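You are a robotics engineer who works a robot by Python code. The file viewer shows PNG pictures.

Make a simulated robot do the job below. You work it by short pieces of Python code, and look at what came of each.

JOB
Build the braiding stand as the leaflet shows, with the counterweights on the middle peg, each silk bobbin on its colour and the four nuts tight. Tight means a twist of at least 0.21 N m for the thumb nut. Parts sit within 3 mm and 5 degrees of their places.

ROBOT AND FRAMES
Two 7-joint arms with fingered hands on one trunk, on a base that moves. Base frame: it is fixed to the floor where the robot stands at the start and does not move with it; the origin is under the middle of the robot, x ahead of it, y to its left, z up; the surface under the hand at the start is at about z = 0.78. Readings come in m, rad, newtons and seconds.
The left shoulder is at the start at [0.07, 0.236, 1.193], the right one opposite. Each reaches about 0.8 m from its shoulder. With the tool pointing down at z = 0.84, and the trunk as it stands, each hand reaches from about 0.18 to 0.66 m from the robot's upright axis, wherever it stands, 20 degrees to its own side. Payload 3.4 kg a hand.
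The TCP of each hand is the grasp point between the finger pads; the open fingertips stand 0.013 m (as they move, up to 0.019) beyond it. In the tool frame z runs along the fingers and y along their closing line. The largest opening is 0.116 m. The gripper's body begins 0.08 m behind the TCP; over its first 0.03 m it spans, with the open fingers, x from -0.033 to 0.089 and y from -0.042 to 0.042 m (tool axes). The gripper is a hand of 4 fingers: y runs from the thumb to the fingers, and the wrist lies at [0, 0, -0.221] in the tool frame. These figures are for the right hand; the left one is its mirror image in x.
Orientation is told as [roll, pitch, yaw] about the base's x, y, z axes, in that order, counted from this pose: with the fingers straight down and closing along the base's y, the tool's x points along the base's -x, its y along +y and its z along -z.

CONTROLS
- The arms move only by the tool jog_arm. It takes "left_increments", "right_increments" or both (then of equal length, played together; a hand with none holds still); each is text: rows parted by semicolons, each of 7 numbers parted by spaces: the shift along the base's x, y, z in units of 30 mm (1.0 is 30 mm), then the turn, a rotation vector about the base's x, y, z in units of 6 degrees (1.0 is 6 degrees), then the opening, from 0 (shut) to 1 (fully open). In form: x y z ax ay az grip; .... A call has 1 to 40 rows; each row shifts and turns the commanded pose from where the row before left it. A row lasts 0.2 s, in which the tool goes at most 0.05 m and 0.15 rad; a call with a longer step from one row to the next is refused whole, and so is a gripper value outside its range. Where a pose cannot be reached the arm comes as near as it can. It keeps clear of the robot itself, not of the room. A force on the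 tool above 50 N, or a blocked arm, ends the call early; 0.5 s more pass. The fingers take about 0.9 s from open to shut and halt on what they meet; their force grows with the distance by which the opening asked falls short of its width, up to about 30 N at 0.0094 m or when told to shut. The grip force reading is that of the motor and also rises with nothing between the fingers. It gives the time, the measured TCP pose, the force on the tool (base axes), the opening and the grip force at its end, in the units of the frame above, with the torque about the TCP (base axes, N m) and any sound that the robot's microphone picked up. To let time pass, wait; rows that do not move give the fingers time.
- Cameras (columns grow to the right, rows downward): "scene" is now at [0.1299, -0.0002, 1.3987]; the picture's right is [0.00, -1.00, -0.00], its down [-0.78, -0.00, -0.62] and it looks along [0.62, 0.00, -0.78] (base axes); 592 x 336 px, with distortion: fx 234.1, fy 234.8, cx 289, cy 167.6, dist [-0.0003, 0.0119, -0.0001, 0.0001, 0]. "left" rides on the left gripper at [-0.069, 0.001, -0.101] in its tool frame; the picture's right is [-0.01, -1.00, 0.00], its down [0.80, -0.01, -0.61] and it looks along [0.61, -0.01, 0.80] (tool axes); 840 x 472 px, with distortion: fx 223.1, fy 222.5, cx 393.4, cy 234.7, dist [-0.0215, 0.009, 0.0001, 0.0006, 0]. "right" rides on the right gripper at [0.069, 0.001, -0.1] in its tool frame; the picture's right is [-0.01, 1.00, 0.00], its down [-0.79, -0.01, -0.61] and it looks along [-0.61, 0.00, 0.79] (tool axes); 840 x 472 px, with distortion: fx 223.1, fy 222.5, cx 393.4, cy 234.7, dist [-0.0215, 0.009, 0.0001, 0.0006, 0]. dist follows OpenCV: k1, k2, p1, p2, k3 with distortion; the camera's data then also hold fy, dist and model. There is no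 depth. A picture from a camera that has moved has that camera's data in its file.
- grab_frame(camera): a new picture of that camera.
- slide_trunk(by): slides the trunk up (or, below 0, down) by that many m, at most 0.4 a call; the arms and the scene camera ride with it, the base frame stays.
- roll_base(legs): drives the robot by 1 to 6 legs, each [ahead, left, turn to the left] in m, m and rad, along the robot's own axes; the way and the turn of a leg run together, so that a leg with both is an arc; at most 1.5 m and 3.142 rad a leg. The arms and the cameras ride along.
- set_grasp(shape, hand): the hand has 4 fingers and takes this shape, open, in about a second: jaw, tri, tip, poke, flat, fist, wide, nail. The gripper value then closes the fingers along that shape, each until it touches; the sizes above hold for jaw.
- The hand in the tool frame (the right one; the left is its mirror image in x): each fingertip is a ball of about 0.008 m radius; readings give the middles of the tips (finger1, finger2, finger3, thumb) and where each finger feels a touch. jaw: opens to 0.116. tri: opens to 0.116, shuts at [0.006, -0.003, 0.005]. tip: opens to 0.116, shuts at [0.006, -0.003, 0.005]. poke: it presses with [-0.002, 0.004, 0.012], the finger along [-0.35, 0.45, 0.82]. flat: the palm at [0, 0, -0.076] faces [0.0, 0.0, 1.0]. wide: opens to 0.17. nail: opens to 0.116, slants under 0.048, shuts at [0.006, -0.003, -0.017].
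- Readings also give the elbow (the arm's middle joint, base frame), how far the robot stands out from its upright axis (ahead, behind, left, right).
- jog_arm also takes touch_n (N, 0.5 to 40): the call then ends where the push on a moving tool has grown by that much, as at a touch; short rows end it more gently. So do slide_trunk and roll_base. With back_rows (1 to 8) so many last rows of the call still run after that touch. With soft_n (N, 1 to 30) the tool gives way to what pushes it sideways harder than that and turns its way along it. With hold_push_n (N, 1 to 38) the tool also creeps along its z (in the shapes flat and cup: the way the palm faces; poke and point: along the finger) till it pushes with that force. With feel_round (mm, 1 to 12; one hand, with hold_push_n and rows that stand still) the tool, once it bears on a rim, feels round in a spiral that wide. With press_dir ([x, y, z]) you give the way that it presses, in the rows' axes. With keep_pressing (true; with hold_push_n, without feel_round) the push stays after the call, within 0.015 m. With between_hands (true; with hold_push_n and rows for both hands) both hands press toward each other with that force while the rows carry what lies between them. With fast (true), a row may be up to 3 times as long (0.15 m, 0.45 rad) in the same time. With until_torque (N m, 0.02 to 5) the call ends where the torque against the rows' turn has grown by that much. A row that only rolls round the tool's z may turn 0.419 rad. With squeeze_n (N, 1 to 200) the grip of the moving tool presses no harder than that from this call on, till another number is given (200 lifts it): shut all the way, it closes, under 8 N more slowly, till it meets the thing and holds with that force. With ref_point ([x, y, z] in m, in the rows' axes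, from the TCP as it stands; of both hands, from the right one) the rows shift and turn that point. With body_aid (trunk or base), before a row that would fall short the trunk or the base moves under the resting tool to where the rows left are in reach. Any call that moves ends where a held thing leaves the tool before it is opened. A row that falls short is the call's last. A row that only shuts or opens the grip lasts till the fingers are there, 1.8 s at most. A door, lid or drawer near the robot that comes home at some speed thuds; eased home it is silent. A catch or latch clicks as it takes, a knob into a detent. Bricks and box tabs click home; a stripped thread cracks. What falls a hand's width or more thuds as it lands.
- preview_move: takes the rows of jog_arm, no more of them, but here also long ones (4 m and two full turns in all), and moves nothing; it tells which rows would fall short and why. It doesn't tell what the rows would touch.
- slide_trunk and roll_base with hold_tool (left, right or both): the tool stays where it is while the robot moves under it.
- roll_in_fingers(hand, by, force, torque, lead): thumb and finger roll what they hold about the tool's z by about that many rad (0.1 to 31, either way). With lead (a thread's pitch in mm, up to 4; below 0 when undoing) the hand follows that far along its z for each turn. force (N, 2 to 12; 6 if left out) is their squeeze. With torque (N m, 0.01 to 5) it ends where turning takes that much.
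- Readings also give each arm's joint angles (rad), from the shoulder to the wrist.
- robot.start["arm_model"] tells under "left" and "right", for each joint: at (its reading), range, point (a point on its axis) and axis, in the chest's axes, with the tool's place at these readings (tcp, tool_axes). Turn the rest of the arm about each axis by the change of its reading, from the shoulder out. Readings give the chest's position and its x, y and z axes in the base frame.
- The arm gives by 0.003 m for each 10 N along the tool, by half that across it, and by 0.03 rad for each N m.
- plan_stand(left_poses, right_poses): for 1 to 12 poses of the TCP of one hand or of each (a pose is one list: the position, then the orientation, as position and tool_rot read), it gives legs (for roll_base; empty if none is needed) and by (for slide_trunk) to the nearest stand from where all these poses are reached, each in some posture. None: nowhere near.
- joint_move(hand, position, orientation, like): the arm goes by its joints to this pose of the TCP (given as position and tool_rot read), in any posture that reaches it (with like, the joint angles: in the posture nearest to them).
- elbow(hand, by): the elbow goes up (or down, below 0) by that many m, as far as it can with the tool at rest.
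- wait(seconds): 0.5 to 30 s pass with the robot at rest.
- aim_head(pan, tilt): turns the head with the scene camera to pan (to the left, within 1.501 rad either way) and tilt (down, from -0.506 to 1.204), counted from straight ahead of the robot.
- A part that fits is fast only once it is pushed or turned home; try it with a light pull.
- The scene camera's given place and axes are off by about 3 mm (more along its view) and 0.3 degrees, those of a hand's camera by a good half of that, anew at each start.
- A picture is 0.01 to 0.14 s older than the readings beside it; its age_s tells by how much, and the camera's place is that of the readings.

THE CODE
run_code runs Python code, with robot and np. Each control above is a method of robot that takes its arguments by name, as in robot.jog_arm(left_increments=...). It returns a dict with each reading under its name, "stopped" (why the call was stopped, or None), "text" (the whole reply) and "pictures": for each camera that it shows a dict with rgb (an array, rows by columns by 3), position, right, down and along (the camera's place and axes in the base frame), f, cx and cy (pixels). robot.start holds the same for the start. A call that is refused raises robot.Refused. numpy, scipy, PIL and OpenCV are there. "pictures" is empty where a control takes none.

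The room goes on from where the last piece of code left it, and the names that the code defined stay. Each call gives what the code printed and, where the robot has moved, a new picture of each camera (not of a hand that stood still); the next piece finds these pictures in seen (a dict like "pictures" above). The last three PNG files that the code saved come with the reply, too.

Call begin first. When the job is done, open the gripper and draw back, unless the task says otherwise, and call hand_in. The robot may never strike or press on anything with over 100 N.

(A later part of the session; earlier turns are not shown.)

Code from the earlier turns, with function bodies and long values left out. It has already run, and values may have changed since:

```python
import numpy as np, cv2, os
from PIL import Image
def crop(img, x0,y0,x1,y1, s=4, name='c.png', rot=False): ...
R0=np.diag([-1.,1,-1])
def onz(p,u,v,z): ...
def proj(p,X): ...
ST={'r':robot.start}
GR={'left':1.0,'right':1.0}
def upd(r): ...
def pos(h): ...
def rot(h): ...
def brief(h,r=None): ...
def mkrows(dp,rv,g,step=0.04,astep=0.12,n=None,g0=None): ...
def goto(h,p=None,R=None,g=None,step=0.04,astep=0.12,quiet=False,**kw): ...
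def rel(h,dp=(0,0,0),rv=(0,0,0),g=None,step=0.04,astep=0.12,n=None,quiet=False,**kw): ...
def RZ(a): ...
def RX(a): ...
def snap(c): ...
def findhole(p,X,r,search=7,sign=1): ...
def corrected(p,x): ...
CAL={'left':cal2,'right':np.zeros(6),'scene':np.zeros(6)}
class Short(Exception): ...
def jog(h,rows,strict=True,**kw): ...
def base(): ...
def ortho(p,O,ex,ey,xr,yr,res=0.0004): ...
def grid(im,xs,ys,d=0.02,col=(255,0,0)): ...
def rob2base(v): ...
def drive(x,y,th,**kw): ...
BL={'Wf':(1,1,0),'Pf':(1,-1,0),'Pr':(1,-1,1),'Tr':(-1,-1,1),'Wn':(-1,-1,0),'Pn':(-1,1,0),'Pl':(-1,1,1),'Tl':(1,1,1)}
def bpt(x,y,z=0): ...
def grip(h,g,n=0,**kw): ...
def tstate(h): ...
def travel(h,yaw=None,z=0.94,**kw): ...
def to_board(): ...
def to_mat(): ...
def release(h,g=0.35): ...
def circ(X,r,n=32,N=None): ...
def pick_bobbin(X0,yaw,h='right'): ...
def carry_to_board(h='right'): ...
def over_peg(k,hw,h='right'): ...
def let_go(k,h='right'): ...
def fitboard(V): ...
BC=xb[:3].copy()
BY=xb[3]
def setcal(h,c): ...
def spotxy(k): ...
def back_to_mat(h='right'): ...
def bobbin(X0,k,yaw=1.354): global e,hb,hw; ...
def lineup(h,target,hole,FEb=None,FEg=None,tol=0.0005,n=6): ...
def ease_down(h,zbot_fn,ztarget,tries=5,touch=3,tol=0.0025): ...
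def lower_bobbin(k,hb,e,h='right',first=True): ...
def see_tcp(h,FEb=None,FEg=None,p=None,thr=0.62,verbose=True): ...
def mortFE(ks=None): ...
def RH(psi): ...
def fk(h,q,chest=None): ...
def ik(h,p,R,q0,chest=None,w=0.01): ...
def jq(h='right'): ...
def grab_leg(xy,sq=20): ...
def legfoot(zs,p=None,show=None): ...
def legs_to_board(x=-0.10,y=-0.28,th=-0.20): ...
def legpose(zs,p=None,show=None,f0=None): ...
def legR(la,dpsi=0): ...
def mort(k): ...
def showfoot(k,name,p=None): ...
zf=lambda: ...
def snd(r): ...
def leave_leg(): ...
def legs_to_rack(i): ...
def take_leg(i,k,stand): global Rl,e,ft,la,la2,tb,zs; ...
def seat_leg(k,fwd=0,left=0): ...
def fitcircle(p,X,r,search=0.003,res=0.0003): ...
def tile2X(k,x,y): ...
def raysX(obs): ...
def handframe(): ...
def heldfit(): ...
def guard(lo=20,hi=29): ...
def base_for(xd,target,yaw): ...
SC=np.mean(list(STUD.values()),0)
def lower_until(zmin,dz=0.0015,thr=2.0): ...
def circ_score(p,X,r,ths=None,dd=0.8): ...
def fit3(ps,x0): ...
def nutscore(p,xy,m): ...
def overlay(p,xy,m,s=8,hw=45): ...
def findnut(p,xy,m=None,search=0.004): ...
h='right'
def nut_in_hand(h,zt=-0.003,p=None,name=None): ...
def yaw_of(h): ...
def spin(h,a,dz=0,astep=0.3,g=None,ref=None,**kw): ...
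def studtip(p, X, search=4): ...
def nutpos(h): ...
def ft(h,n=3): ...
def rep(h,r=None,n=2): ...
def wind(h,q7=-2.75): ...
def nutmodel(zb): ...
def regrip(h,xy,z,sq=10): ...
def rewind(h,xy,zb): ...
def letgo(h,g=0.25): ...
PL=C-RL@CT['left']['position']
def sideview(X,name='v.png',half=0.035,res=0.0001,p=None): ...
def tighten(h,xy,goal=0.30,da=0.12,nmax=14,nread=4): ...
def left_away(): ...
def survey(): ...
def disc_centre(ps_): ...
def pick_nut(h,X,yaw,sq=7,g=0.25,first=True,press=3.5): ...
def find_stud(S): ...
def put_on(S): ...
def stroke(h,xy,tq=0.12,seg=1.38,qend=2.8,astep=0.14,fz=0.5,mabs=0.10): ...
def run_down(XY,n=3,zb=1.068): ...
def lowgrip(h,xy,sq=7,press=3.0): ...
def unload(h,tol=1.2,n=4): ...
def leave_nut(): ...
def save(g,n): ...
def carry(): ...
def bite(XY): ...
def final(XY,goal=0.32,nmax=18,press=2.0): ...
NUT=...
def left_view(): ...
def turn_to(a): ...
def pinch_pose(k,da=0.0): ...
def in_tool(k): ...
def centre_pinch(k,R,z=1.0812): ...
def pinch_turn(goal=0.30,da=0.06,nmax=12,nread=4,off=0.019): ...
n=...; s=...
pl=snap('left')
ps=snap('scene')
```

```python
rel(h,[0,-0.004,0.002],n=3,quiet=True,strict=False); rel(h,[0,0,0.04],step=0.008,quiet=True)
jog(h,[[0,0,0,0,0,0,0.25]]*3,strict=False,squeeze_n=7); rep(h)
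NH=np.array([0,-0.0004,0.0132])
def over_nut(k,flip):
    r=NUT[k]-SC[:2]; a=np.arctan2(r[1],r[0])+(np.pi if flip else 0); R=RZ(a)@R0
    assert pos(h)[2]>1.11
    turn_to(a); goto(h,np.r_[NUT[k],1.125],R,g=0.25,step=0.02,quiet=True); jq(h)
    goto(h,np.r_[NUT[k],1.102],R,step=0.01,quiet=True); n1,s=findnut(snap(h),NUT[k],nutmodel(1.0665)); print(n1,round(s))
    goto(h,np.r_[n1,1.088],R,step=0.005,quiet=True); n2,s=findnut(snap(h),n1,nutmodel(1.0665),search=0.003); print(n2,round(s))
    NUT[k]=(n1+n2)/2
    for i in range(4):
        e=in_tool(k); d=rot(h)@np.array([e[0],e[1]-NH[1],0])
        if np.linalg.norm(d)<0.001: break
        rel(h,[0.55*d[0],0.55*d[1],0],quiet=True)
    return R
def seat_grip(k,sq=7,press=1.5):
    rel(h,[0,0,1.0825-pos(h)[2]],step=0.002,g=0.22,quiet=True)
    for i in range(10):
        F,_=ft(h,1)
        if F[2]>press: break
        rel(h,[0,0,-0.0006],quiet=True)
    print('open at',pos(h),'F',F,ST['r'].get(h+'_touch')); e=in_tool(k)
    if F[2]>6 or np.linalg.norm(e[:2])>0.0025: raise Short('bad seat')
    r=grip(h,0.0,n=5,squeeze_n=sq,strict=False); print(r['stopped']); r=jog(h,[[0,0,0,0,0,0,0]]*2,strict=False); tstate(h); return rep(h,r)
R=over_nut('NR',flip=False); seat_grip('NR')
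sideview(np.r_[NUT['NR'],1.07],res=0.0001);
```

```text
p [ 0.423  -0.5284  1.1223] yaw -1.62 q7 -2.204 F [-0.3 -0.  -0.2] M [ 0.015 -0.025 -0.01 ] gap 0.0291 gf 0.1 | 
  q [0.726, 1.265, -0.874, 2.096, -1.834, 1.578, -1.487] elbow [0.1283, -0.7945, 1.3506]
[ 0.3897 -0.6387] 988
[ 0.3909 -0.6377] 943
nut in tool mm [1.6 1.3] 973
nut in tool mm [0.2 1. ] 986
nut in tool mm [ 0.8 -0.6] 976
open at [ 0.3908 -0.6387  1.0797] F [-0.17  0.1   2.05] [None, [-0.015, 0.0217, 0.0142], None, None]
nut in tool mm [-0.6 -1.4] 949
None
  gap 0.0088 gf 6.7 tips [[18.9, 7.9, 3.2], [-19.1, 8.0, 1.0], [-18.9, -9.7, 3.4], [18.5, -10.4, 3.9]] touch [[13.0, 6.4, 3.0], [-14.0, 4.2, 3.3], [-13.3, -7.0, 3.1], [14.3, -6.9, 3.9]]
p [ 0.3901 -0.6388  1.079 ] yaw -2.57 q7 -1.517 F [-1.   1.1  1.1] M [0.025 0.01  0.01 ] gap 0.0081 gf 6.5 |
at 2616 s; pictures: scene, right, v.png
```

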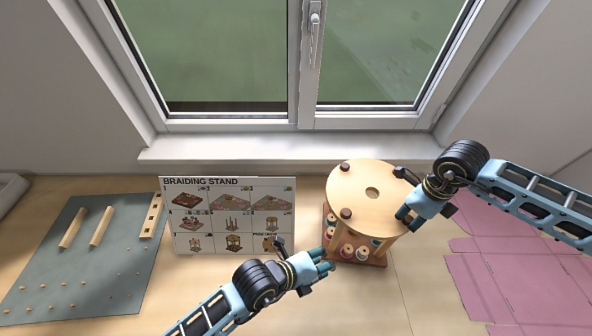

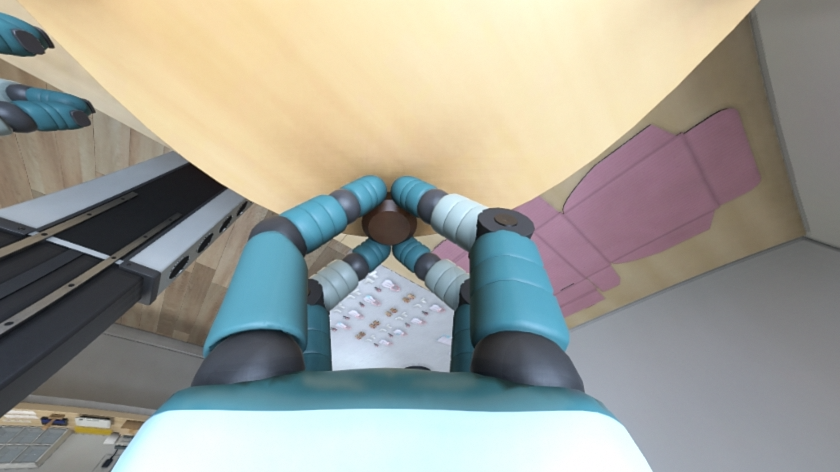

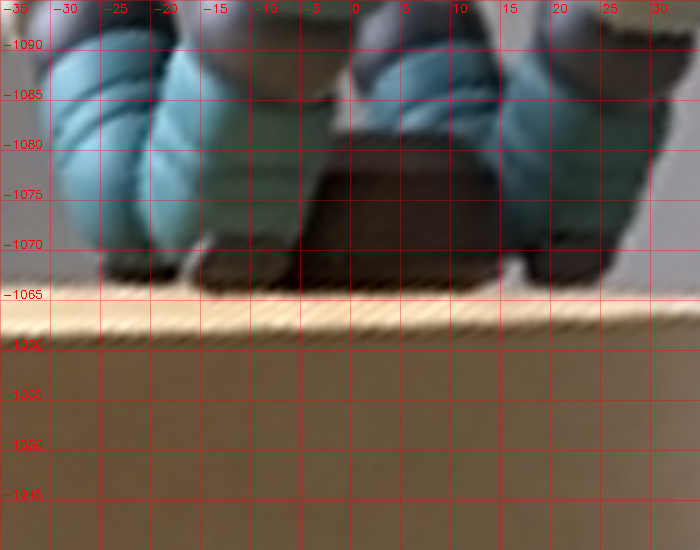

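```python
def tighten2(goal=0.32,da=0.12,nmax=20,nread=4):
    F=np.array(ST['r'].get(h+'_mean force',[0,0,0])); M=np.zeros(3)
    for i in range(nmax):
        if ST['r'][h+'_joint angles'][6]>2.75: break
        e=np.clip(F[:2]*0.0003,-0.0006,0.0006)
        r=jog(h,mkrows([e[0],e[1],0],[0,0,-da],GR[h],n=3),ref_point=[float(v) for v in rot(h)@(NH*[1,1,0])],strict=False)
        F,M=rep(h,r,n=nread)
        if M[2]>goal or r['stopped'] or ST['r'][h+'_finger_gap']<0.002 or F[2]>5 or np.linalg.norm(F[:2])>3: break
    tstate(h); return M[2]
jog(h,[[0,0,0,0,0,0,0]]*3,strict=False,squeeze_n=8.5); unload(h); tstate(h)
m=tighten2(nmax=14)
sideview(np.r_[NUT['NR'],1.07],res=0.0001);
```

```text
p [ 0.3901 -0.639   1.0789] yaw -2.57 q7 -1.517 F [-0.7  1.1  0.2] M [ 0.01   0.015 -0.03 ] gap 0.0078 gf 8.1 | 
  gap 0.0078 gf 8.1 tips [[19.3, 7.1, 3.1], [-19.0, 6.8, 3.0], [-19.0, -7.3, 3.2], [19.4, -8.4, 3.1]] touch [[13.1, 5.8, 3.1], [-14.2, 5.1, 2.7], [-13.7, -6.7, 3.0], [14.1, -6.5, 3.5]]
p [ 0.3899 -0.6386  1.0787] yaw -2.69 q7 -1.401 F [-0.7 -0.2 -0.1] M [-0.005 -0.002  0.053] gap 0.0072 gf 8.7 | 
p [ 0.3906 -0.6385  1.0795] yaw -2.81 q7 -1.276 F [ 0.4  0.6 -0. ] M [ 0.01  -0.028  0.025] gap 0.0071 gf 8.7 | 
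p [ 0.3899 -0.6377  1.078 ] yaw -2.93 q7 -1.161 F [-0.7 -1.  -0.2] M [-0.008 -0.028  0.08 ] gap 0.0071 gf 8.0 | 
p [ 0.3898 -0.638   1.0779] yaw -3.05 q7 -1.038 F [-0.8  0.2 -0. ] M [-0.02   0.023  0.11 ] gap 0.007 gf 8.6 | 
p [ 0.3897 -0.6381  1.0779] yaw 3.12 q7 -0.923 F [-0.4  0.3  0.1] M [0.015 0.01  0.092] gap 0.0069 gf 8.5 | 
p [ 0.3894 -0.6381  1.0778] yaw 2.99 q7 -0.799 F [-0.2  0.4  0. ] M [0.015 0.008 0.118] gap 0.0069 gf 7.9 | 
p [ 0.3896 -0.6387  1.0788] yaw 2.87 q7 -0.679 F [-0.6 -0.1  0. ] M [0.003 0.008 0.15 ] gap 0.0069 gf 9.1 | 
p [ 0.3895 -0.6383  1.0788] yaw 2.76 q7 -0.564 F [-0.8 -1.4 -0.1] M [0.008 0.018 0.135] gap 0.0069 gf 8.7 | 
p [ 0.3893 -0.6384  1.0788] yaw 2.64 q7 -0.443 F [-0.8  0.1  0.1] M [0.01  0.022 0.182] gap 0.0065 gf 9.0 | 
p [ 0.3885 -0.6387  1.0788] yaw 2.52 q7 -0.325 F [ 1.4  0.  -0.1] M [0.005 0.005 0.18 ] gap 0.0065 gf 8.6 | 
p [ 0.3885 -0.6388  1.0786] yaw 2.4 q7 -0.209 F [0.6 1.  0. ] M [-0.015 -0.005  0.217] gap 0.0062 gf 8.3 | 
p [ 0.3886 -0.6385  1.0786] yaw 2.28 q7 -0.087 F [-0.4  0.5  0. ] M [-0.01  -0.012  0.232] gap 0.0062 gf 8.5 | 
p [ 0.3887 -0.6384  1.0787] yaw 2.16 q7 0.03 F [-0.6  0.6 -0.1] M [-0.025 -0.02   0.272] gap 0.0062 gf 8.3 | 
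p [ 0.3886 -0.6383  1.0787] yaw 2.05 q7 0.147 F [ 0.3  1.2 -1.4] M [-0.025 -0.018  0.28 ] gap 0.0061 gf 8.1 | 
  gap 0.0061 gf 8.1 tips [[19.2, 3.6, 2.0], [-19.0, 5.9, 2.1], [-18.7, -5.4, 1.9], [19.3, -6.6, 3.2]] touch [[14.3, 4.6, 1.3], [-13.1, 4.4, 2.0], [-14.4, -5.3, 1.8], [14.1, -5.4, 3.8]]
at 2664 s; pictures: scene, right, v.png
```

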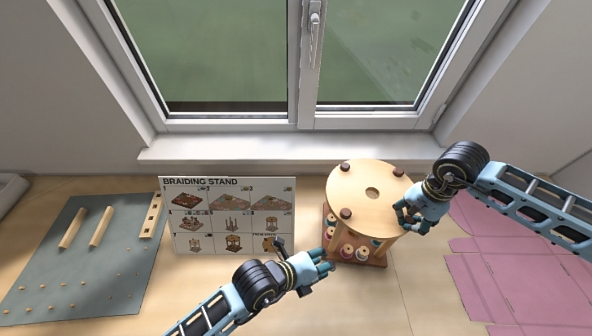

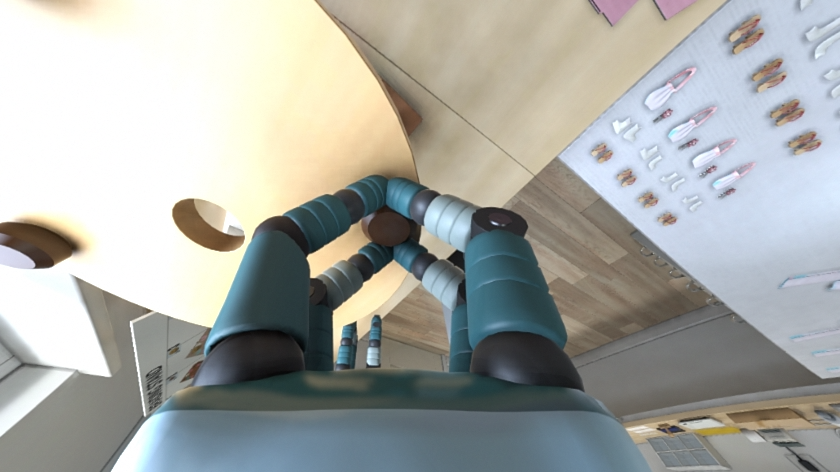

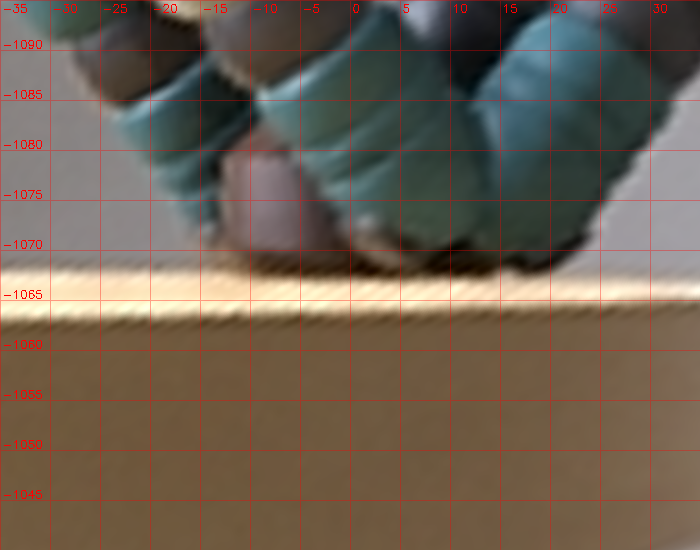

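```python
m=tighten2(goal=0.32,nmax=4,nread=5)
def leave2():
    r=jog(h,mkrows([0,0,0.001],[0,0,0.15],GR[h],n=2),strict=False)   # take the wind-up off before opening
    letgo(h); rep(h,n=1); rel(h,[0,0,0.045],step=0.007,quiet=True); rep(h,n=1)
leave2()
```

```text
p [ 0.3884 -0.6381  1.0774] yaw 1.92 q7 0.271 F [-0.6  0.8 -0.1] M [-0.006  0.01   0.296] gap 0.0063 gf 8.3 | 
p [ 0.3883 -0.638   1.0774] yaw 1.8 q7 0.386 F [ 0.2  1.3 -0.9] M [ 0.006 -0.006  0.334] gap 0.0063 gf 8.7 | 
  gap 0.0063 gf 8.7 tips [[19.0, 4.0, 1.1], [-19.0, 5.9, 2.1], [-18.7, -3.9, 1.8], [19.3, -6.6, 3.2]] touch [[14.1, 3.9, 1.6], [-12.8, 4.1, 2.0], [-13.9, -5.2, 2.2], [13.8, -4.8, 2.5]]
p [ 0.3887 -0.6368  1.0821] yaw 1.94 q7 0.25 F [ 0.4 -0.2  0. ] M [-0.02 -0.01  0.02] gap 0.0295 gf 0.0 | 
p [ 0.3889 -0.6361  1.1269] yaw 1.94 q7 0.267 F [ 0.2 -0.1 -0. ] M [-0.02  0.   -0.03] gap 0.0295 gf 0.0 |
at 2677 s; pictures: scene, right
```

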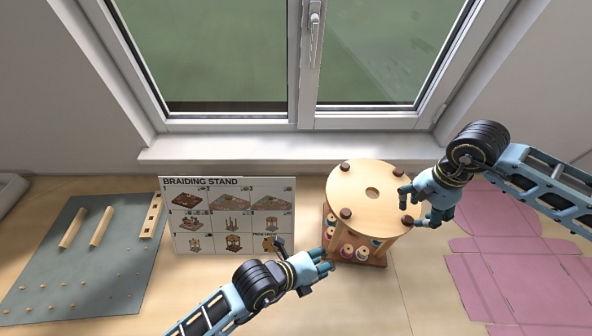

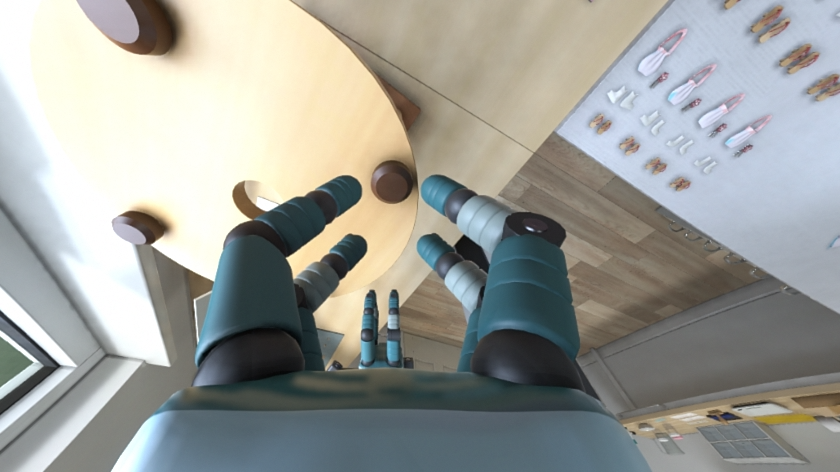

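```python
R=over_nut('NL',flip=True); seat_grip('NL')
jog(h,[[0,0,0,0,0,0,0]]*3,strict=False,squeeze_n=8.5); unload(h); tstate(h)
m=tighten2(goal=0.30,da=0.10,nmax=10)
sideview(np.r_[NUT['NL'],1.07],res=0.0001);
```

```text
q [1.115, 0.791, -1.285, 1.988, -1.88, 1.66, -2.644] elbow [0.2465, -0.729, 1.3295]
[ 0.4266 -0.4859] 925
[ 0.4256 -0.4863] 875
nut in tool mm [-0.2 -2.5] 896
nut in tool mm [-0.   1.4] 878
nut in tool mm [1.4 0.2] 882
nut in tool mm [1.5 0. ] 904
open at [ 0.4258 -0.4849  1.0801] F [-0.25  0.38  1.56] [None, None, [-0.0196, -0.0223, 0.0138], None]
nut in tool mm [-0.2 -0.8] 868
None
  gap 0.0131 gf 4.5 tips [[19.3, 9.6, 3.0], [-19.3, 8.1, 1.7], [-19.7, -8.8, 2.3], [18.5, -12.0, 2.9]] touch [[13.1, 6.7, 2.9], [-12.9, 3.7, 2.3], [-13.1, -5.3, 2.5], [13.0, -8.2, 3.1]]
p [ 0.4266 -0.4852  1.078 ] yaw -1.03 q7 -2.669 F [-0.2  0.8  1.2] M [ 0.03  -0.02  -0.035] gap 0.0131 gf 4.7 | 
p [ 0.4266 -0.4852  1.0778] yaw -1.03 q7 -2.669 F [-0.4  1.   0.5] M [ 0.005  0.01  -0.025] gap 0.0135 gf 5.7 | 
  gap 0.0135 gf 5.7 tips [[19.3, 9.6, 3.0], [-19.3, 8.1, 1.7], [-18.8, -8.3, 2.5], [18.6, -11.3, 3.2]] touch [[13.1, 7.6, 2.7], [-13.2, 4.1, 2.2], [-12.7, -5.1, 1.9], [14.3, -8.0, 3.3]]
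p [ 0.4267 -0.4848  1.078 ] yaw -1.13 q7 -2.573 F [0.1 0.  2. ] M [ 0.005 -0.015  0.022] gap 0.0085 gf 6.8 | 
p [ 0.4269 -0.4848  1.078 ] yaw -1.23 q7 -2.482 F [0.7 1.6 1.5] M [-0.03  -0.022  0.062] gap 0.0055 gf 8.8 | 
p [ 0.4271 -0.4846  1.0777] yaw -1.32 q7 -2.388 F [ 0.5 -0.5  1.6] M [-0.055  0.005  0.185] gap 0.0054 gf 8.7 | 
p [ 0.4267 -0.4847  1.0777] yaw -1.42 q7 -2.292 F [ 2.4 -1.2  1.9] M [-0.018  0.04   0.375] gap 0.0053 gf 8.6 | 
  gap 0.0053 gf 8.6 tips [[19.3, 5.5, 2.4], [-20.2, 7.4, 2.4], [-18.9, -4.1, 1.6], [20.2, -8.0, 3.8]] touch [[15.3, 3.2, 2.1], None, [-13.9, -6.4, 0.8], [16.6, -4.8, 3.1]]
at 2713 s; pictures: scene, right, v.png
```

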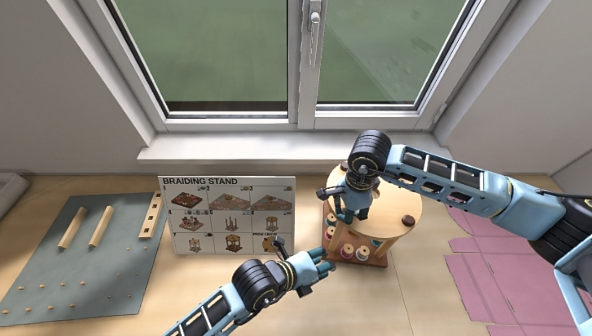

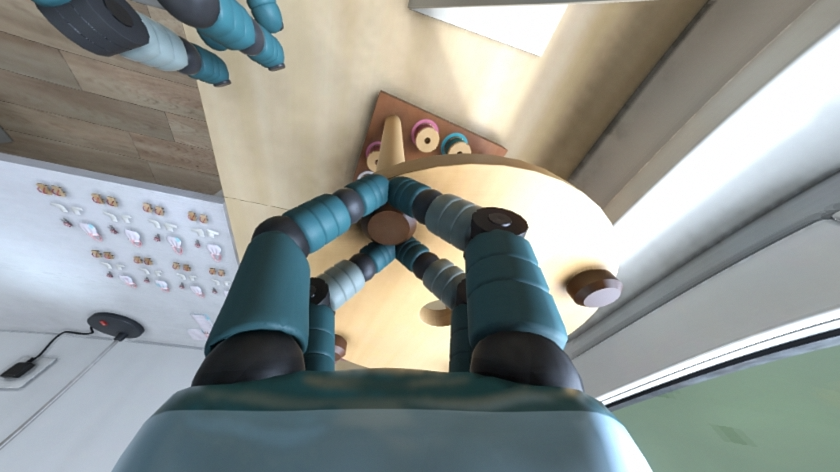

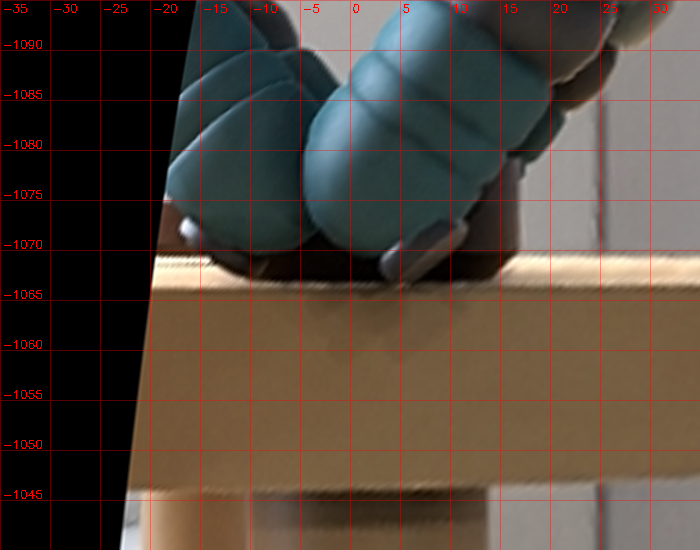

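```python
leave2()
def seat_grip(k,sq=7,press=1.0,clear=0.0008):
    rel(h,[0,0,1.0825-pos(h)[2]],step=0.002,g=0.22,quiet=True)
    for i in range(10):
        F,_=ft(h,1)
        if F[2]>press: break
        rel(h,[0,0,-0.0005],quiet=True)
    print('touch at',pos(h),'F',F)
    rel(h,[0,0,clear+F[2]*0.0002],quiet=True); F,_=ft(h,1)
    print('open at',pos(h),'F',F,ST['r'].get(h+'_touch')); e=in_tool(k)
    if F[2]>6 or np.linalg.norm(e[:2])>0.0025: raise Short('bad seat')
    r=grip(h,0.0,n=5,squeeze_n=sq,strict=False); print(r['stopped']); r=jog(h,[[0,0,0,0,0,0,0]]*2,strict=False); tstate(h); return rep(h,r)
R=over_nut('FL',flip=True); seat_grip('FL')
jog(h,[[0,0,0,0,0,0,0]]*3,strict=False,squeeze_n=8.5); unload(h); tstate(h)
m=tighten2(goal=0.31,da=0.07,nmax=16)
```

```text
p [ 0.4257 -0.4845  1.081 ] yaw -1.28 q7 -2.421 F [-0.1  0.  -0.1] M [ 0.02 -0.02  0.  ] gap 0.0292 gf 0.0 | 
p [ 0.4259 -0.4849  1.1259] yaw -1.28 q7 -2.402 F [ 0.1 -0.4  0.1] M [ 0.03  0.03 -0.03] gap 0.0292 gf 0.1 | 
  q [1.204, 0.48, -1.185, 1.225, -1.955, 1.646, -1.56] elbow [0.3025, -0.6614, 1.3363]
[ 0.5774 -0.5225] 981
[ 0.5776 -0.5216] 956
nut in tool mm [2.8 0.7] 925
nut in tool mm [ 0.2 -0.4] 952
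touch at [ 0.5769 -0.5207  1.0788] F [0.08 0.33 1.3 ]
open at [ 0.5771 -0.5212  1.0791] F [-0.17 -0.36  0.19] None
nut in tool mm [-1.5 -0.1] 880
None
  gap 0.0087 gf 4.3 tips [[18.2, 8.9, 3.4], [-19.7, 10.7, 4.0], [-19.6, -8.2, 3.9], [19.4, -9.7, 2.1]] touch [[13.7, 6.5, 3.7], [-12.5, 6.5, 3.2], [-12.7, -7.1, 3.8], [12.6, -7.3, 2.7]]
p [ 0.5755 -0.521   1.0806] yaw -2.59 q7 -1.587 F [-0.6 -0.9  0.1] M [-0.005  0.015  0.015] gap 0.0087 gf 4.9 | 
p [ 0.5757 -0.521   1.0805] yaw -2.59 q7 -1.587 F [-0.4 -0.9 -0.2] M [-0.01  0.    0.02] gap 0.0074 gf 5.9 | 
  gap 0.0074 gf 5.9 tips [[19.5, 7.6, 3.0], [-18.5, 8.8, 3.3], [-19.6, -8.2, 3.9], [18.8, -9.4, 3.7]] touch [[13.1, 6.2, 2.5], [-12.8, 6.4, 3.4], [-13.2, -6.5, 3.8], [13.3, -7.0, 2.8]]
p [ 0.5756 -0.5212  1.0805] yaw -2.66 q7 -1.515 F [ 1.2 -1.   0.1] M [-0.02   0.025  0.022] gap 0.0053 gf 5.4 | 
p [ 0.5758 -0.5212  1.0804] yaw -2.72 q7 -1.452 F [-1.2 -1.6 -0.1] M [ 0.005 -0.01   0.132] gap 0.0036 gf 8.6 | 
p [ 0.5779 -0.5228  1.0799] yaw -2.79 q7 -1.403 F [-0.6  0.6 -0.2] M [ 0.015 -0.002  0.27 ] gap 0.0037 gf 8.4 | 
p [ 0.5782 -0.5231  1.0802] yaw -2.86 q7 -1.339 F [-1.   0.8 -0.2] M [ 0.01  -0.032  0.27 ] gap 0.0034 gf 9.0 | 
p [ 0.5773 -0.5223  1.0794] yaw -2.92 q7 -1.265 F [ 1.3 -1.2  0.2] M [-0.008 -0.028  0.29 ] gap 0.0035 gf 8.3 | 
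p [ 0.5769 -0.5223  1.0795] yaw -2.99 q7 -1.194 F [ 1.1 -1.3  0.1] M [ 0.008 -0.08   0.318] gap 0.0035 gf 8.7 | 
  gap 0.0035 gf 8.7 tips [[19.0, 5.5, 1.8], [-19.5, 6.5, 3.4], [-19.1, -6.0, 3.3], [19.6, -7.8, 4.0]] touch [[15.6, 2.7, 3.3], [-15.1, 2.4, 3.3], [-14.7, -5.2, 2.7], [14.8, -5.3, 4.3]]
at 2761 s; pictures: scene, right
```

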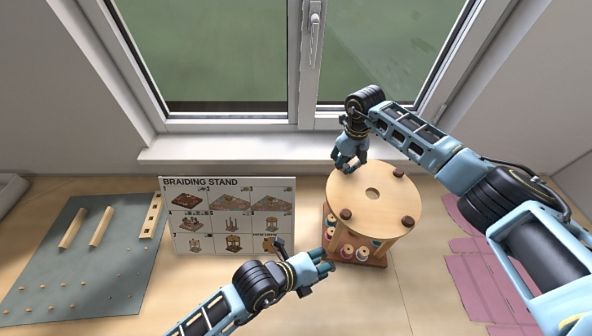

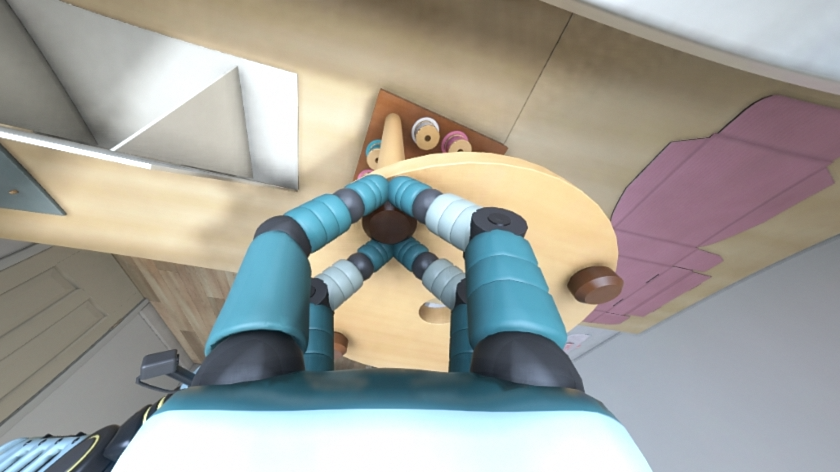

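```python
def leave2():
    r=jog(h,mkrows([0,0,0.0005],[0,0,0.07],GR[h],n=2),strict=False)
    letgo(h); rep(h,n=1); rel(h,[0,0,0.045],step=0.007,quiet=True); rep(h,n=1)
leave2()
R=over_nut('FR',flip=True); seat_grip('FR')
jog(h,[[0,0,0,0,0,0,0]]*3,strict=False,squeeze_n=8.5); unload(h); tstate(h)
m=tighten2(goal=0.31,da=0.07,nmax=16)
```

```text
p [ 0.5771 -0.522   1.0832] yaw -2.94 q7 -1.25 F [ 0.6 -0.2 -0.1] M [ 0.04 -0.02  0.  ] gap 0.0304 gf 0.0 | 
p [ 0.5771 -0.5226  1.1271] yaw -2.94 q7 -1.225 F [-0.1 -0.   0.3] M [0.04 0.   0.02] gap 0.0304 gf 0.0 | 
  q [1.026, 0.789, -0.934, 1.316, -1.993, 1.689, -0.288] elbow [0.2412, -0.7288, 1.324]
[ 0.5413 -0.6738] 978
[ 0.5407 -0.6734] 906
nut in tool mm [-1.4  1.8] 908
nut in tool mm [1.6 0.1] 865
nut in tool mm [ 0.1 -1.8] 882
nut in tool mm [-0.3 -1.9] 872
touch at [ 0.5415 -0.6731  1.0804] F [-0.2   0.65  2.09]
open at [ 0.5412 -0.6723  1.0813] F [-0.22 -0.56 -0.22] None
nut in tool mm [0.9 1.2] 823
None
  gap 0.009 gf 6.9 tips [[18.5, 7.3, 2.2], [-18.6, 11.1, 4.3], [-19.2, -11.5, 2.7], [18.9, -8.0, 2.7]] touch [[13.2, 4.9, 3.1], [-13.6, 8.0, 3.7], [-14.0, -7.1, 2.3], [13.1, -5.4, 3.6]]
p [ 0.541  -0.6727  1.081 ] yaw 2.14 q7 -0.302 F [-1.3 -1.2  0.1] M [ 0.01   0.045 -0.01 ] gap 0.009 gf 7.0 | 
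p [ 0.5413 -0.674   1.0807] yaw 2.14 q7 -0.3 F [ 0.2 -0.4  0.1] M [-0.02  -0.045 -0.02 ] gap 0.0084 gf 8.3 | 
  gap 0.0084 gf 8.3 tips [[19.4, 6.2, 2.0], [-18.7, 8.6, 3.2], [-18.7, -9.9, 3.2], [19.6, -7.1, 1.6]] touch [[13.5, 3.8, 2.7], [-13.4, 7.2, 2.7], [-13.0, -8.0, 3.1], [15.1, -3.9, 2.9]]
p [ 0.5414 -0.6741  1.0812] yaw 2.07 q7 -0.234 F [-0.6  0.7  0.1] M [0.012 0.032 0.07 ] gap 0.0072 gf 8.3 | 
p [ 0.5424 -0.6727  1.0813] yaw 2.0 q7 -0.168 F [ 1.3 -0.   0. ] M [-0.04  -0.008  0.12 ] gap 0.0071 gf 8.2 | 
p [ 0.5414 -0.6731  1.0816] yaw 1.93 q7 -0.098 F [ 0.7 -2.2 -0. ] M [-0.07  -0.008  0.19 ] gap 0.0069 gf 8.0 | 
p [ 0.5415 -0.6734  1.0814] yaw 1.86 q7 -0.037 F [ 0.7 -2.4  0.1] M [-0.075 -0.002  0.275] gap 0.0068 gf 8.4 | 
p [ 0.5411 -0.6735  1.0815] yaw 1.8 q7 0.03 F [ 0.1  0.4 -1.4] M [-0.005 -0.002  0.325] gap 0.0065 gf 8.9 | 
  gap 0.0065 gf 8.9 tips [[18.8, 3.1, 1.7], [-19.2, 10.3, 2.9], [-19.3, -6.4, 3.3], [18.7, -9.1, 3.8]] touch [[15.1, 3.5, 3.0], [-13.8, 7.2, 4.3], [-14.3, -5.7, 2.7], None]
at 2809 s; pictures: scene, right
```

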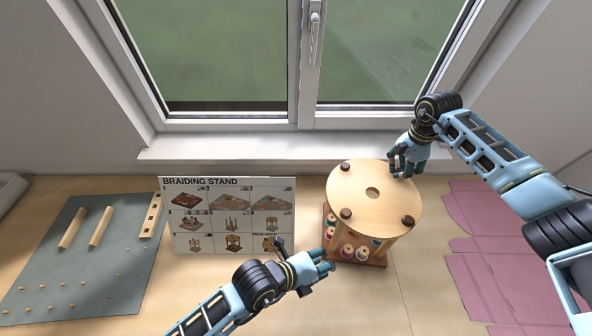

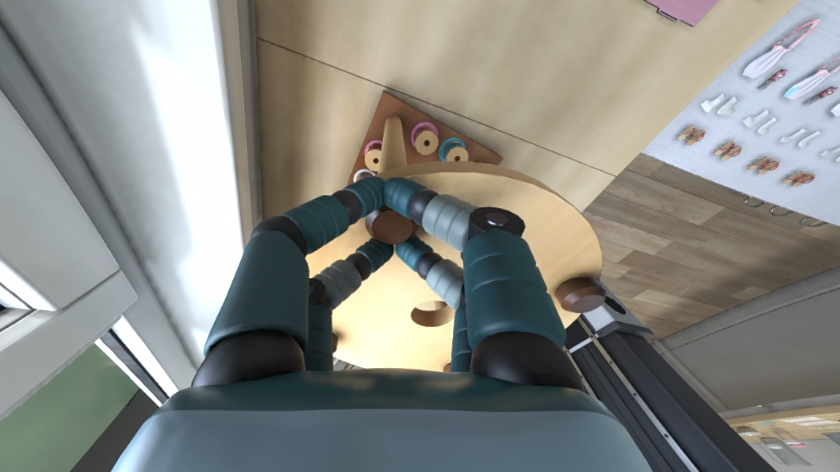

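```python
leave2()
goto(h,[0.50,-0.60,1.15],step=0.02,quiet=True); turn_to(np.pi)
ps_=survey(); dc=disc_centre(ps_)
goto(h,[0.4827-0.069,-0.5804,1.15],RZ(np.pi)@R0,step=0.02); pc=snap(h)
q=corrected(pc,CAL[h]); u,v=proj(q,[BC[0],BC[1],1.066])[0].astype(int); print(u,v,q['position'])
crop(pc['rgb'],u-45,max(v-50,0),u+45,v+50,9,'c.png')
pl=snap('left'); crop(pl['rgb'],240,0,700,230,3,'l.png')
print(BL if 'BL' in globals() else None)
```

```text
p [ 0.5415 -0.673   1.0837] yaw 1.85 q7 -0.03 F [-0.   0.   0.1] M [0.02 0.01 0.02] gap 0.0284 gf 0.2 | 
p [ 0.5419 -0.6737  1.1285] yaw 1.85 q7 -0.009 F [ 0.2 -0.2  0.3] M [-0.04 -0.01  0.01] gap 0.0284 gf 0.1 | 
  hole [ 0.483  -0.5791  0.0199] 10.28
  hole [ 0.4833 -0.5801  0.0199] 10.24
  hole [ 0.4846 -0.5794  0.0198] 10.6
  hole [ 0.4839 -0.5792  0.02  ] 10.12
disc centre [ 0.4837 -0.5794  0.0199] minus board mm [1. 1.]
t=2823.8 right p=[ 0.4161 -0.58    1.151 ] rpy=[-0.001  0.    -3.141] F=[-0.3, 0.0, -0.2] M=[0.0, 0.02, 0.0] gap=0.1156 gf=0.0 stop=None
391 67 [ 0.4832 -0.5825  1.2491]
{'Wf': (1, 1, 0), 'Pf': (1, -1, 0), 'Pr': (1, -1, 1), 'Tr': (-1, -1, 1), 'Wn': (-1, -1, 0), 'Pn': (-1, 1, 0), 'Pl': (-1, 1, 1), 'Tl': (1, 1, 1)}
at 2824 s; pictures: scene, right, c.png, l.png
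```

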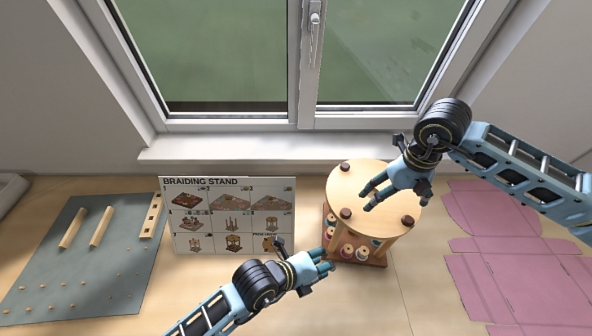

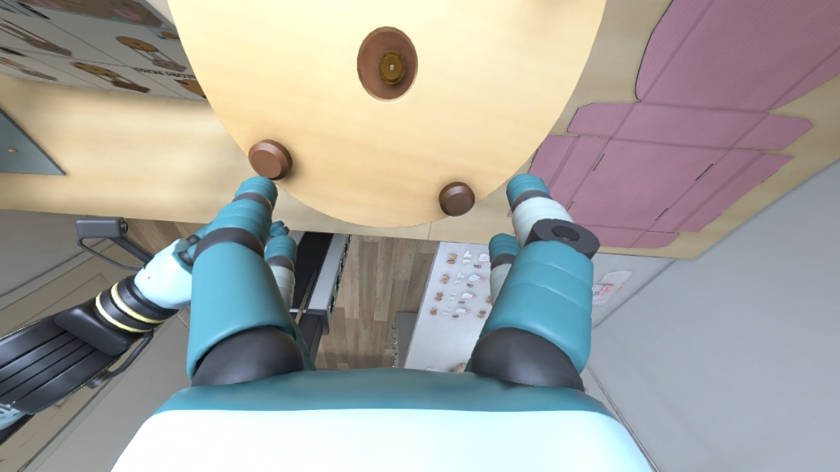

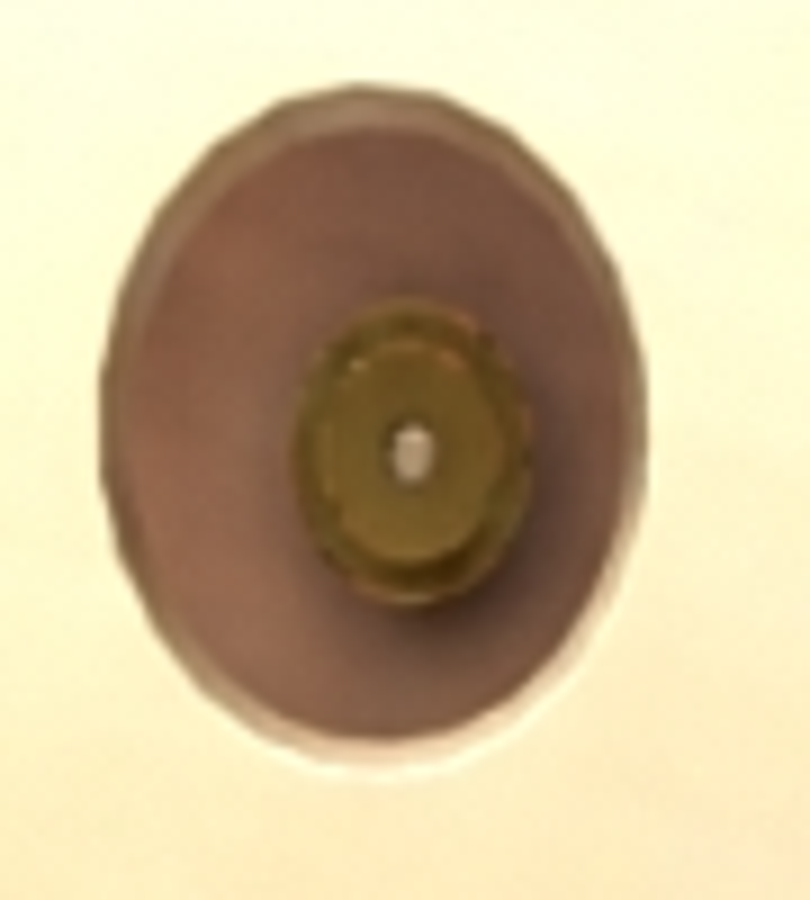

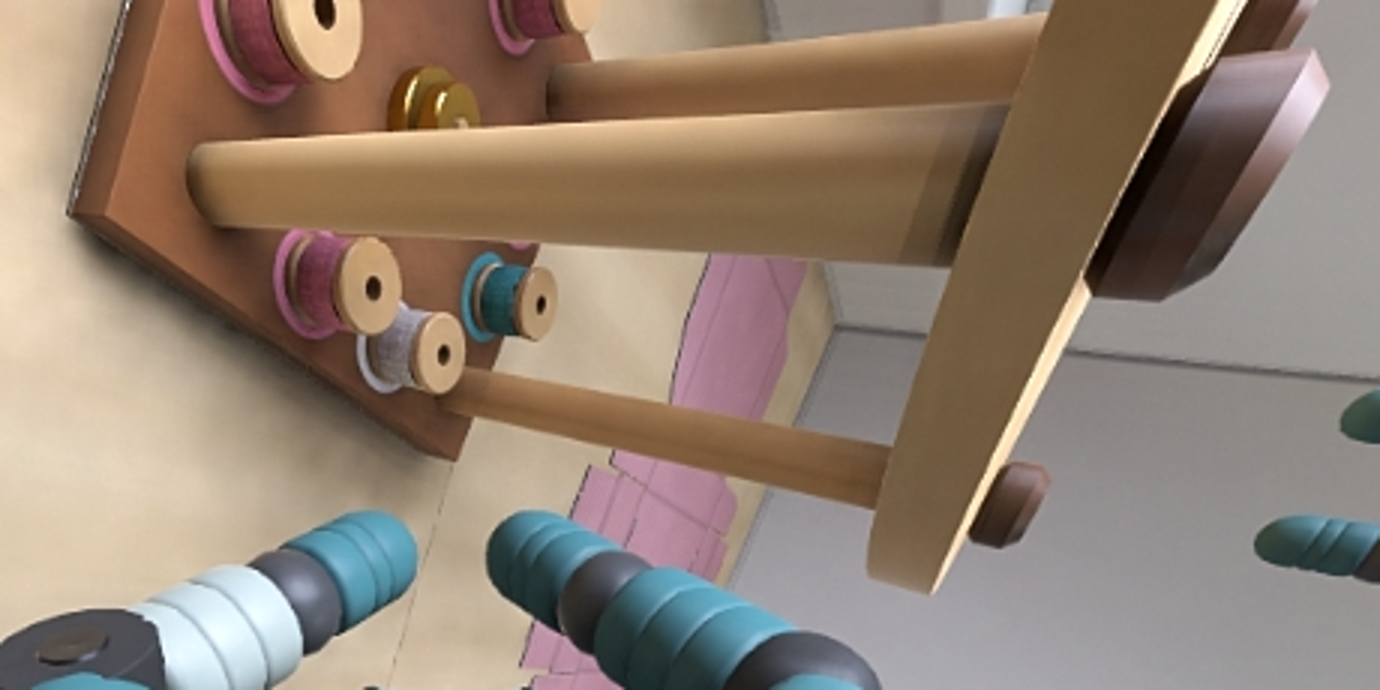

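```python
def boardview(p,c,half=0.045,res=0.00015,z=0.0):
    ex=RZ(BY)@np.array([0,-1,0]); ey=RZ(BY)@np.array([-1,0,0])
    a,xs,ys=ortho(p,BC+[0,0,z],ex,ey,(-c[1]-half,-c[1]+half),(-c[0]-half,-c[0]+half),res); return np.array(grid(a,xs,ys,0.01))
CORN={'FL':(1,1),'FR':(1,-1),'NL':(-1,1),'NR':(-1,-1)}; d0=0.11/np.sqrt(2)
PV={}
for k in('NR','FR','FL','NL'):
    r=NUT[k]-SC[:2]; u_=r/np.linalg.norm(r); a=np.arctan2(r[1],r[0])+np.pi
    goto(h,np.r_[NUT[k]*0.5+SC[:2]*0.5,1.135],g=0.6,step=0.025,quiet=True); turn_to(a)
    goto(h,np.r_[NUT[k]+0.012*u_,1.108],RZ(a)@R0,step=0.015,quiet=True); PV[k]=snap(h); rel(h,[0,0,0.025],quiet=True)
ims=[boardview(PV[k],np.array(CORN[k])*0.088,half=0.04,res=0.00014) for k in('FL','FR','NL','NR')]
Image.fromarray(np.vstack([np.hstack(ims[:2]),np.hstack(ims[2:])])).save('n.png')
for k in PV:
    n,s=findnut(PV[k],NUT[k],nutmodel(1.0665)); b=RZ(-BY)[:2,:2]@(n-BC[:2]); print(k,'nut minus nominal (board axes) mm',np.round((b-np.array(CORN[k])*d0)*1000,1))
q=corrected(pc,CAL[h]); f=findhole(q,bpt(0,0,0.035),0.003,4,-1); print('peg',onz(q,*f[0],BC[2]+0.035)-BC,f[1:]); disc_centre([pc])
```

```text
NR nut minus nominal (board axes) mm [-0.9  3.1]
FR nut minus nominal (board axes) mm [-1.3 -1.2]
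FL nut minus nominal (board axes) mm [ 0.6 -0.5]
NL nut minus nominal (board axes) mm [0.7 4.7]
peg [-0.0002  0.002   0.035 ] (np.float64(0.6992735684128732), np.float64(1.1172170842924019))
  hole [ 0.4834 -0.5775  0.0196] 10.74
disc centre [ 0.4834 -0.5775  0.0196] minus board mm [0.7 2.9]
at 2847 s; pictures: scene, right, n.png
```

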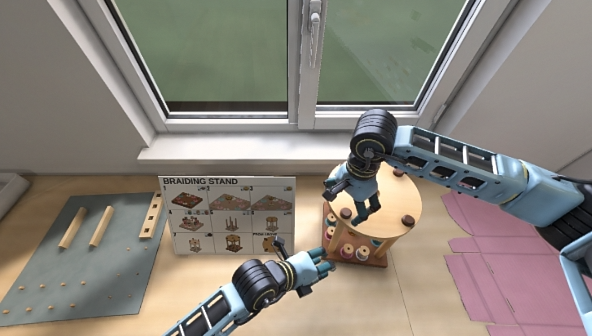

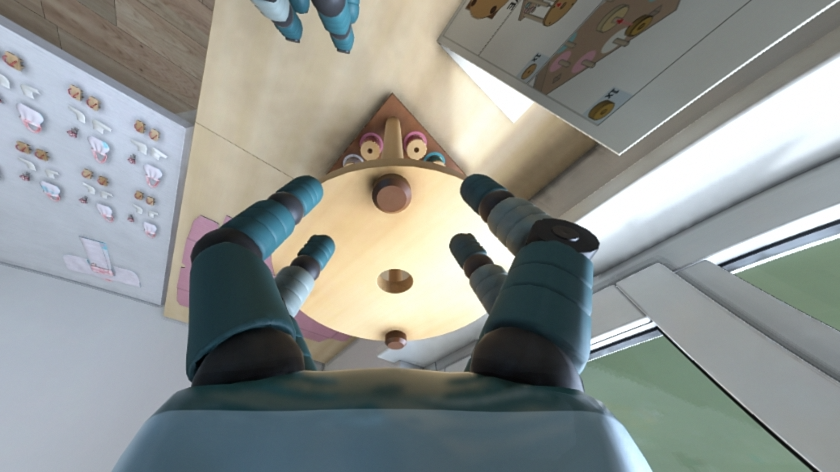

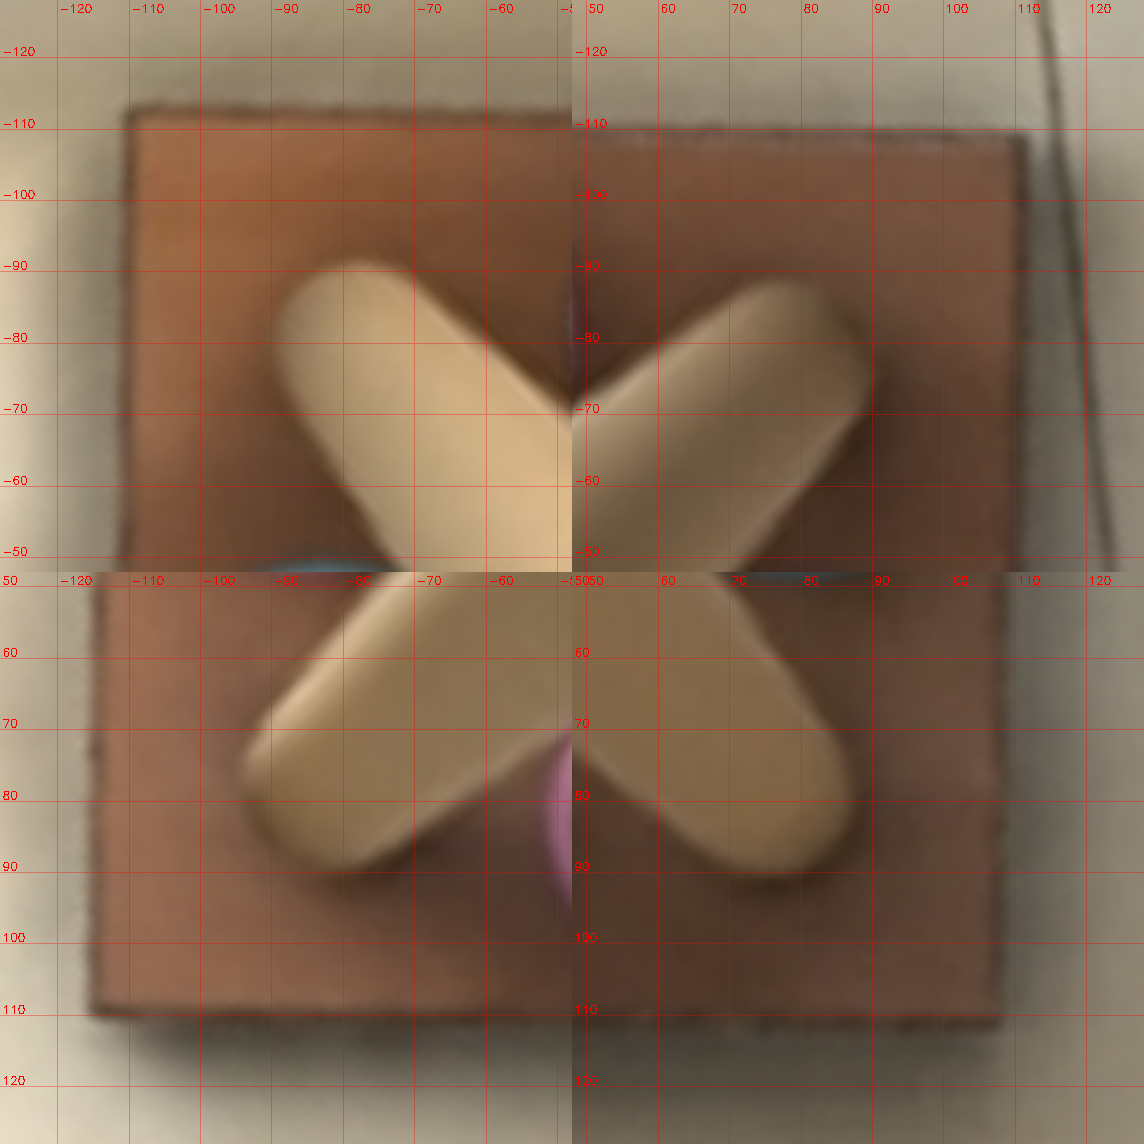

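```python
ims=[np.array(Image.fromarray(PV[k]['rgb']).crop((310,80,480,220)).resize((850,700),Image.BICUBIC)) for k in('FL','FR','NL','NR')]
Image.fromarray(np.vstack([np.hstack(ims[:2]),np.hstack(ims[2:])])).save('n.png')
pl=snap('left')
goto('left',PL+[0,0.06,0.03],step=0.015,quiet=True); pl2=snap('left'); crop(pl2['rgb'],230,0,700,240,3,'l.png')
goto('left',[0.37,-0.18,1.06],RZ(0.088)@RX(-0.3)@R0,step=0.02,quiet=True)
goto('left',rob2base([0.34,0.27,1.08]),RZ(base()[2])@R0,step=0.025,quiet=True); travel('left',0.0,z=1.165,g=1.0)
rel(h,[0,0,0.035],step=0.015,quiet=True); turn_to(np.pi); travel('right',np.pi,z=1.17,g=1.0)
drive(-0.08,-0.29,-0.09)
upd(robot.wait(seconds=3)); brief('left'); brief('right'); snd(ST['r'])
ps=snap('scene'); Image.fromarray(ps['rgb']).resize((1480,840),Image.BICUBIC).save('s.png')
```

```text
base [-0.0835 -0.2919 -0.094 ] stop None t 2862.1
t=2865.1 left p=[ 0.2671 -0.0487  1.1653] rpy=[ 0.006  0.004 -0.09 ] F=[-1.1, 0.2, -1.1] M=[-0.01, -0.01, 0.01] gap=0.1156 gf=0.1 stop=None
t=2865.1 right p=[ 0.2224 -0.5591  1.1678] rpy=[-0.001  0.     3.047] F=[0.1, 0.1, -0.4] M=[-0.01, 0.01, 0.02] gap=0.1157 gf=0.0 stop=None
at 2865 s; pictures: scene, right, left, n.png, l.png, s.png
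```

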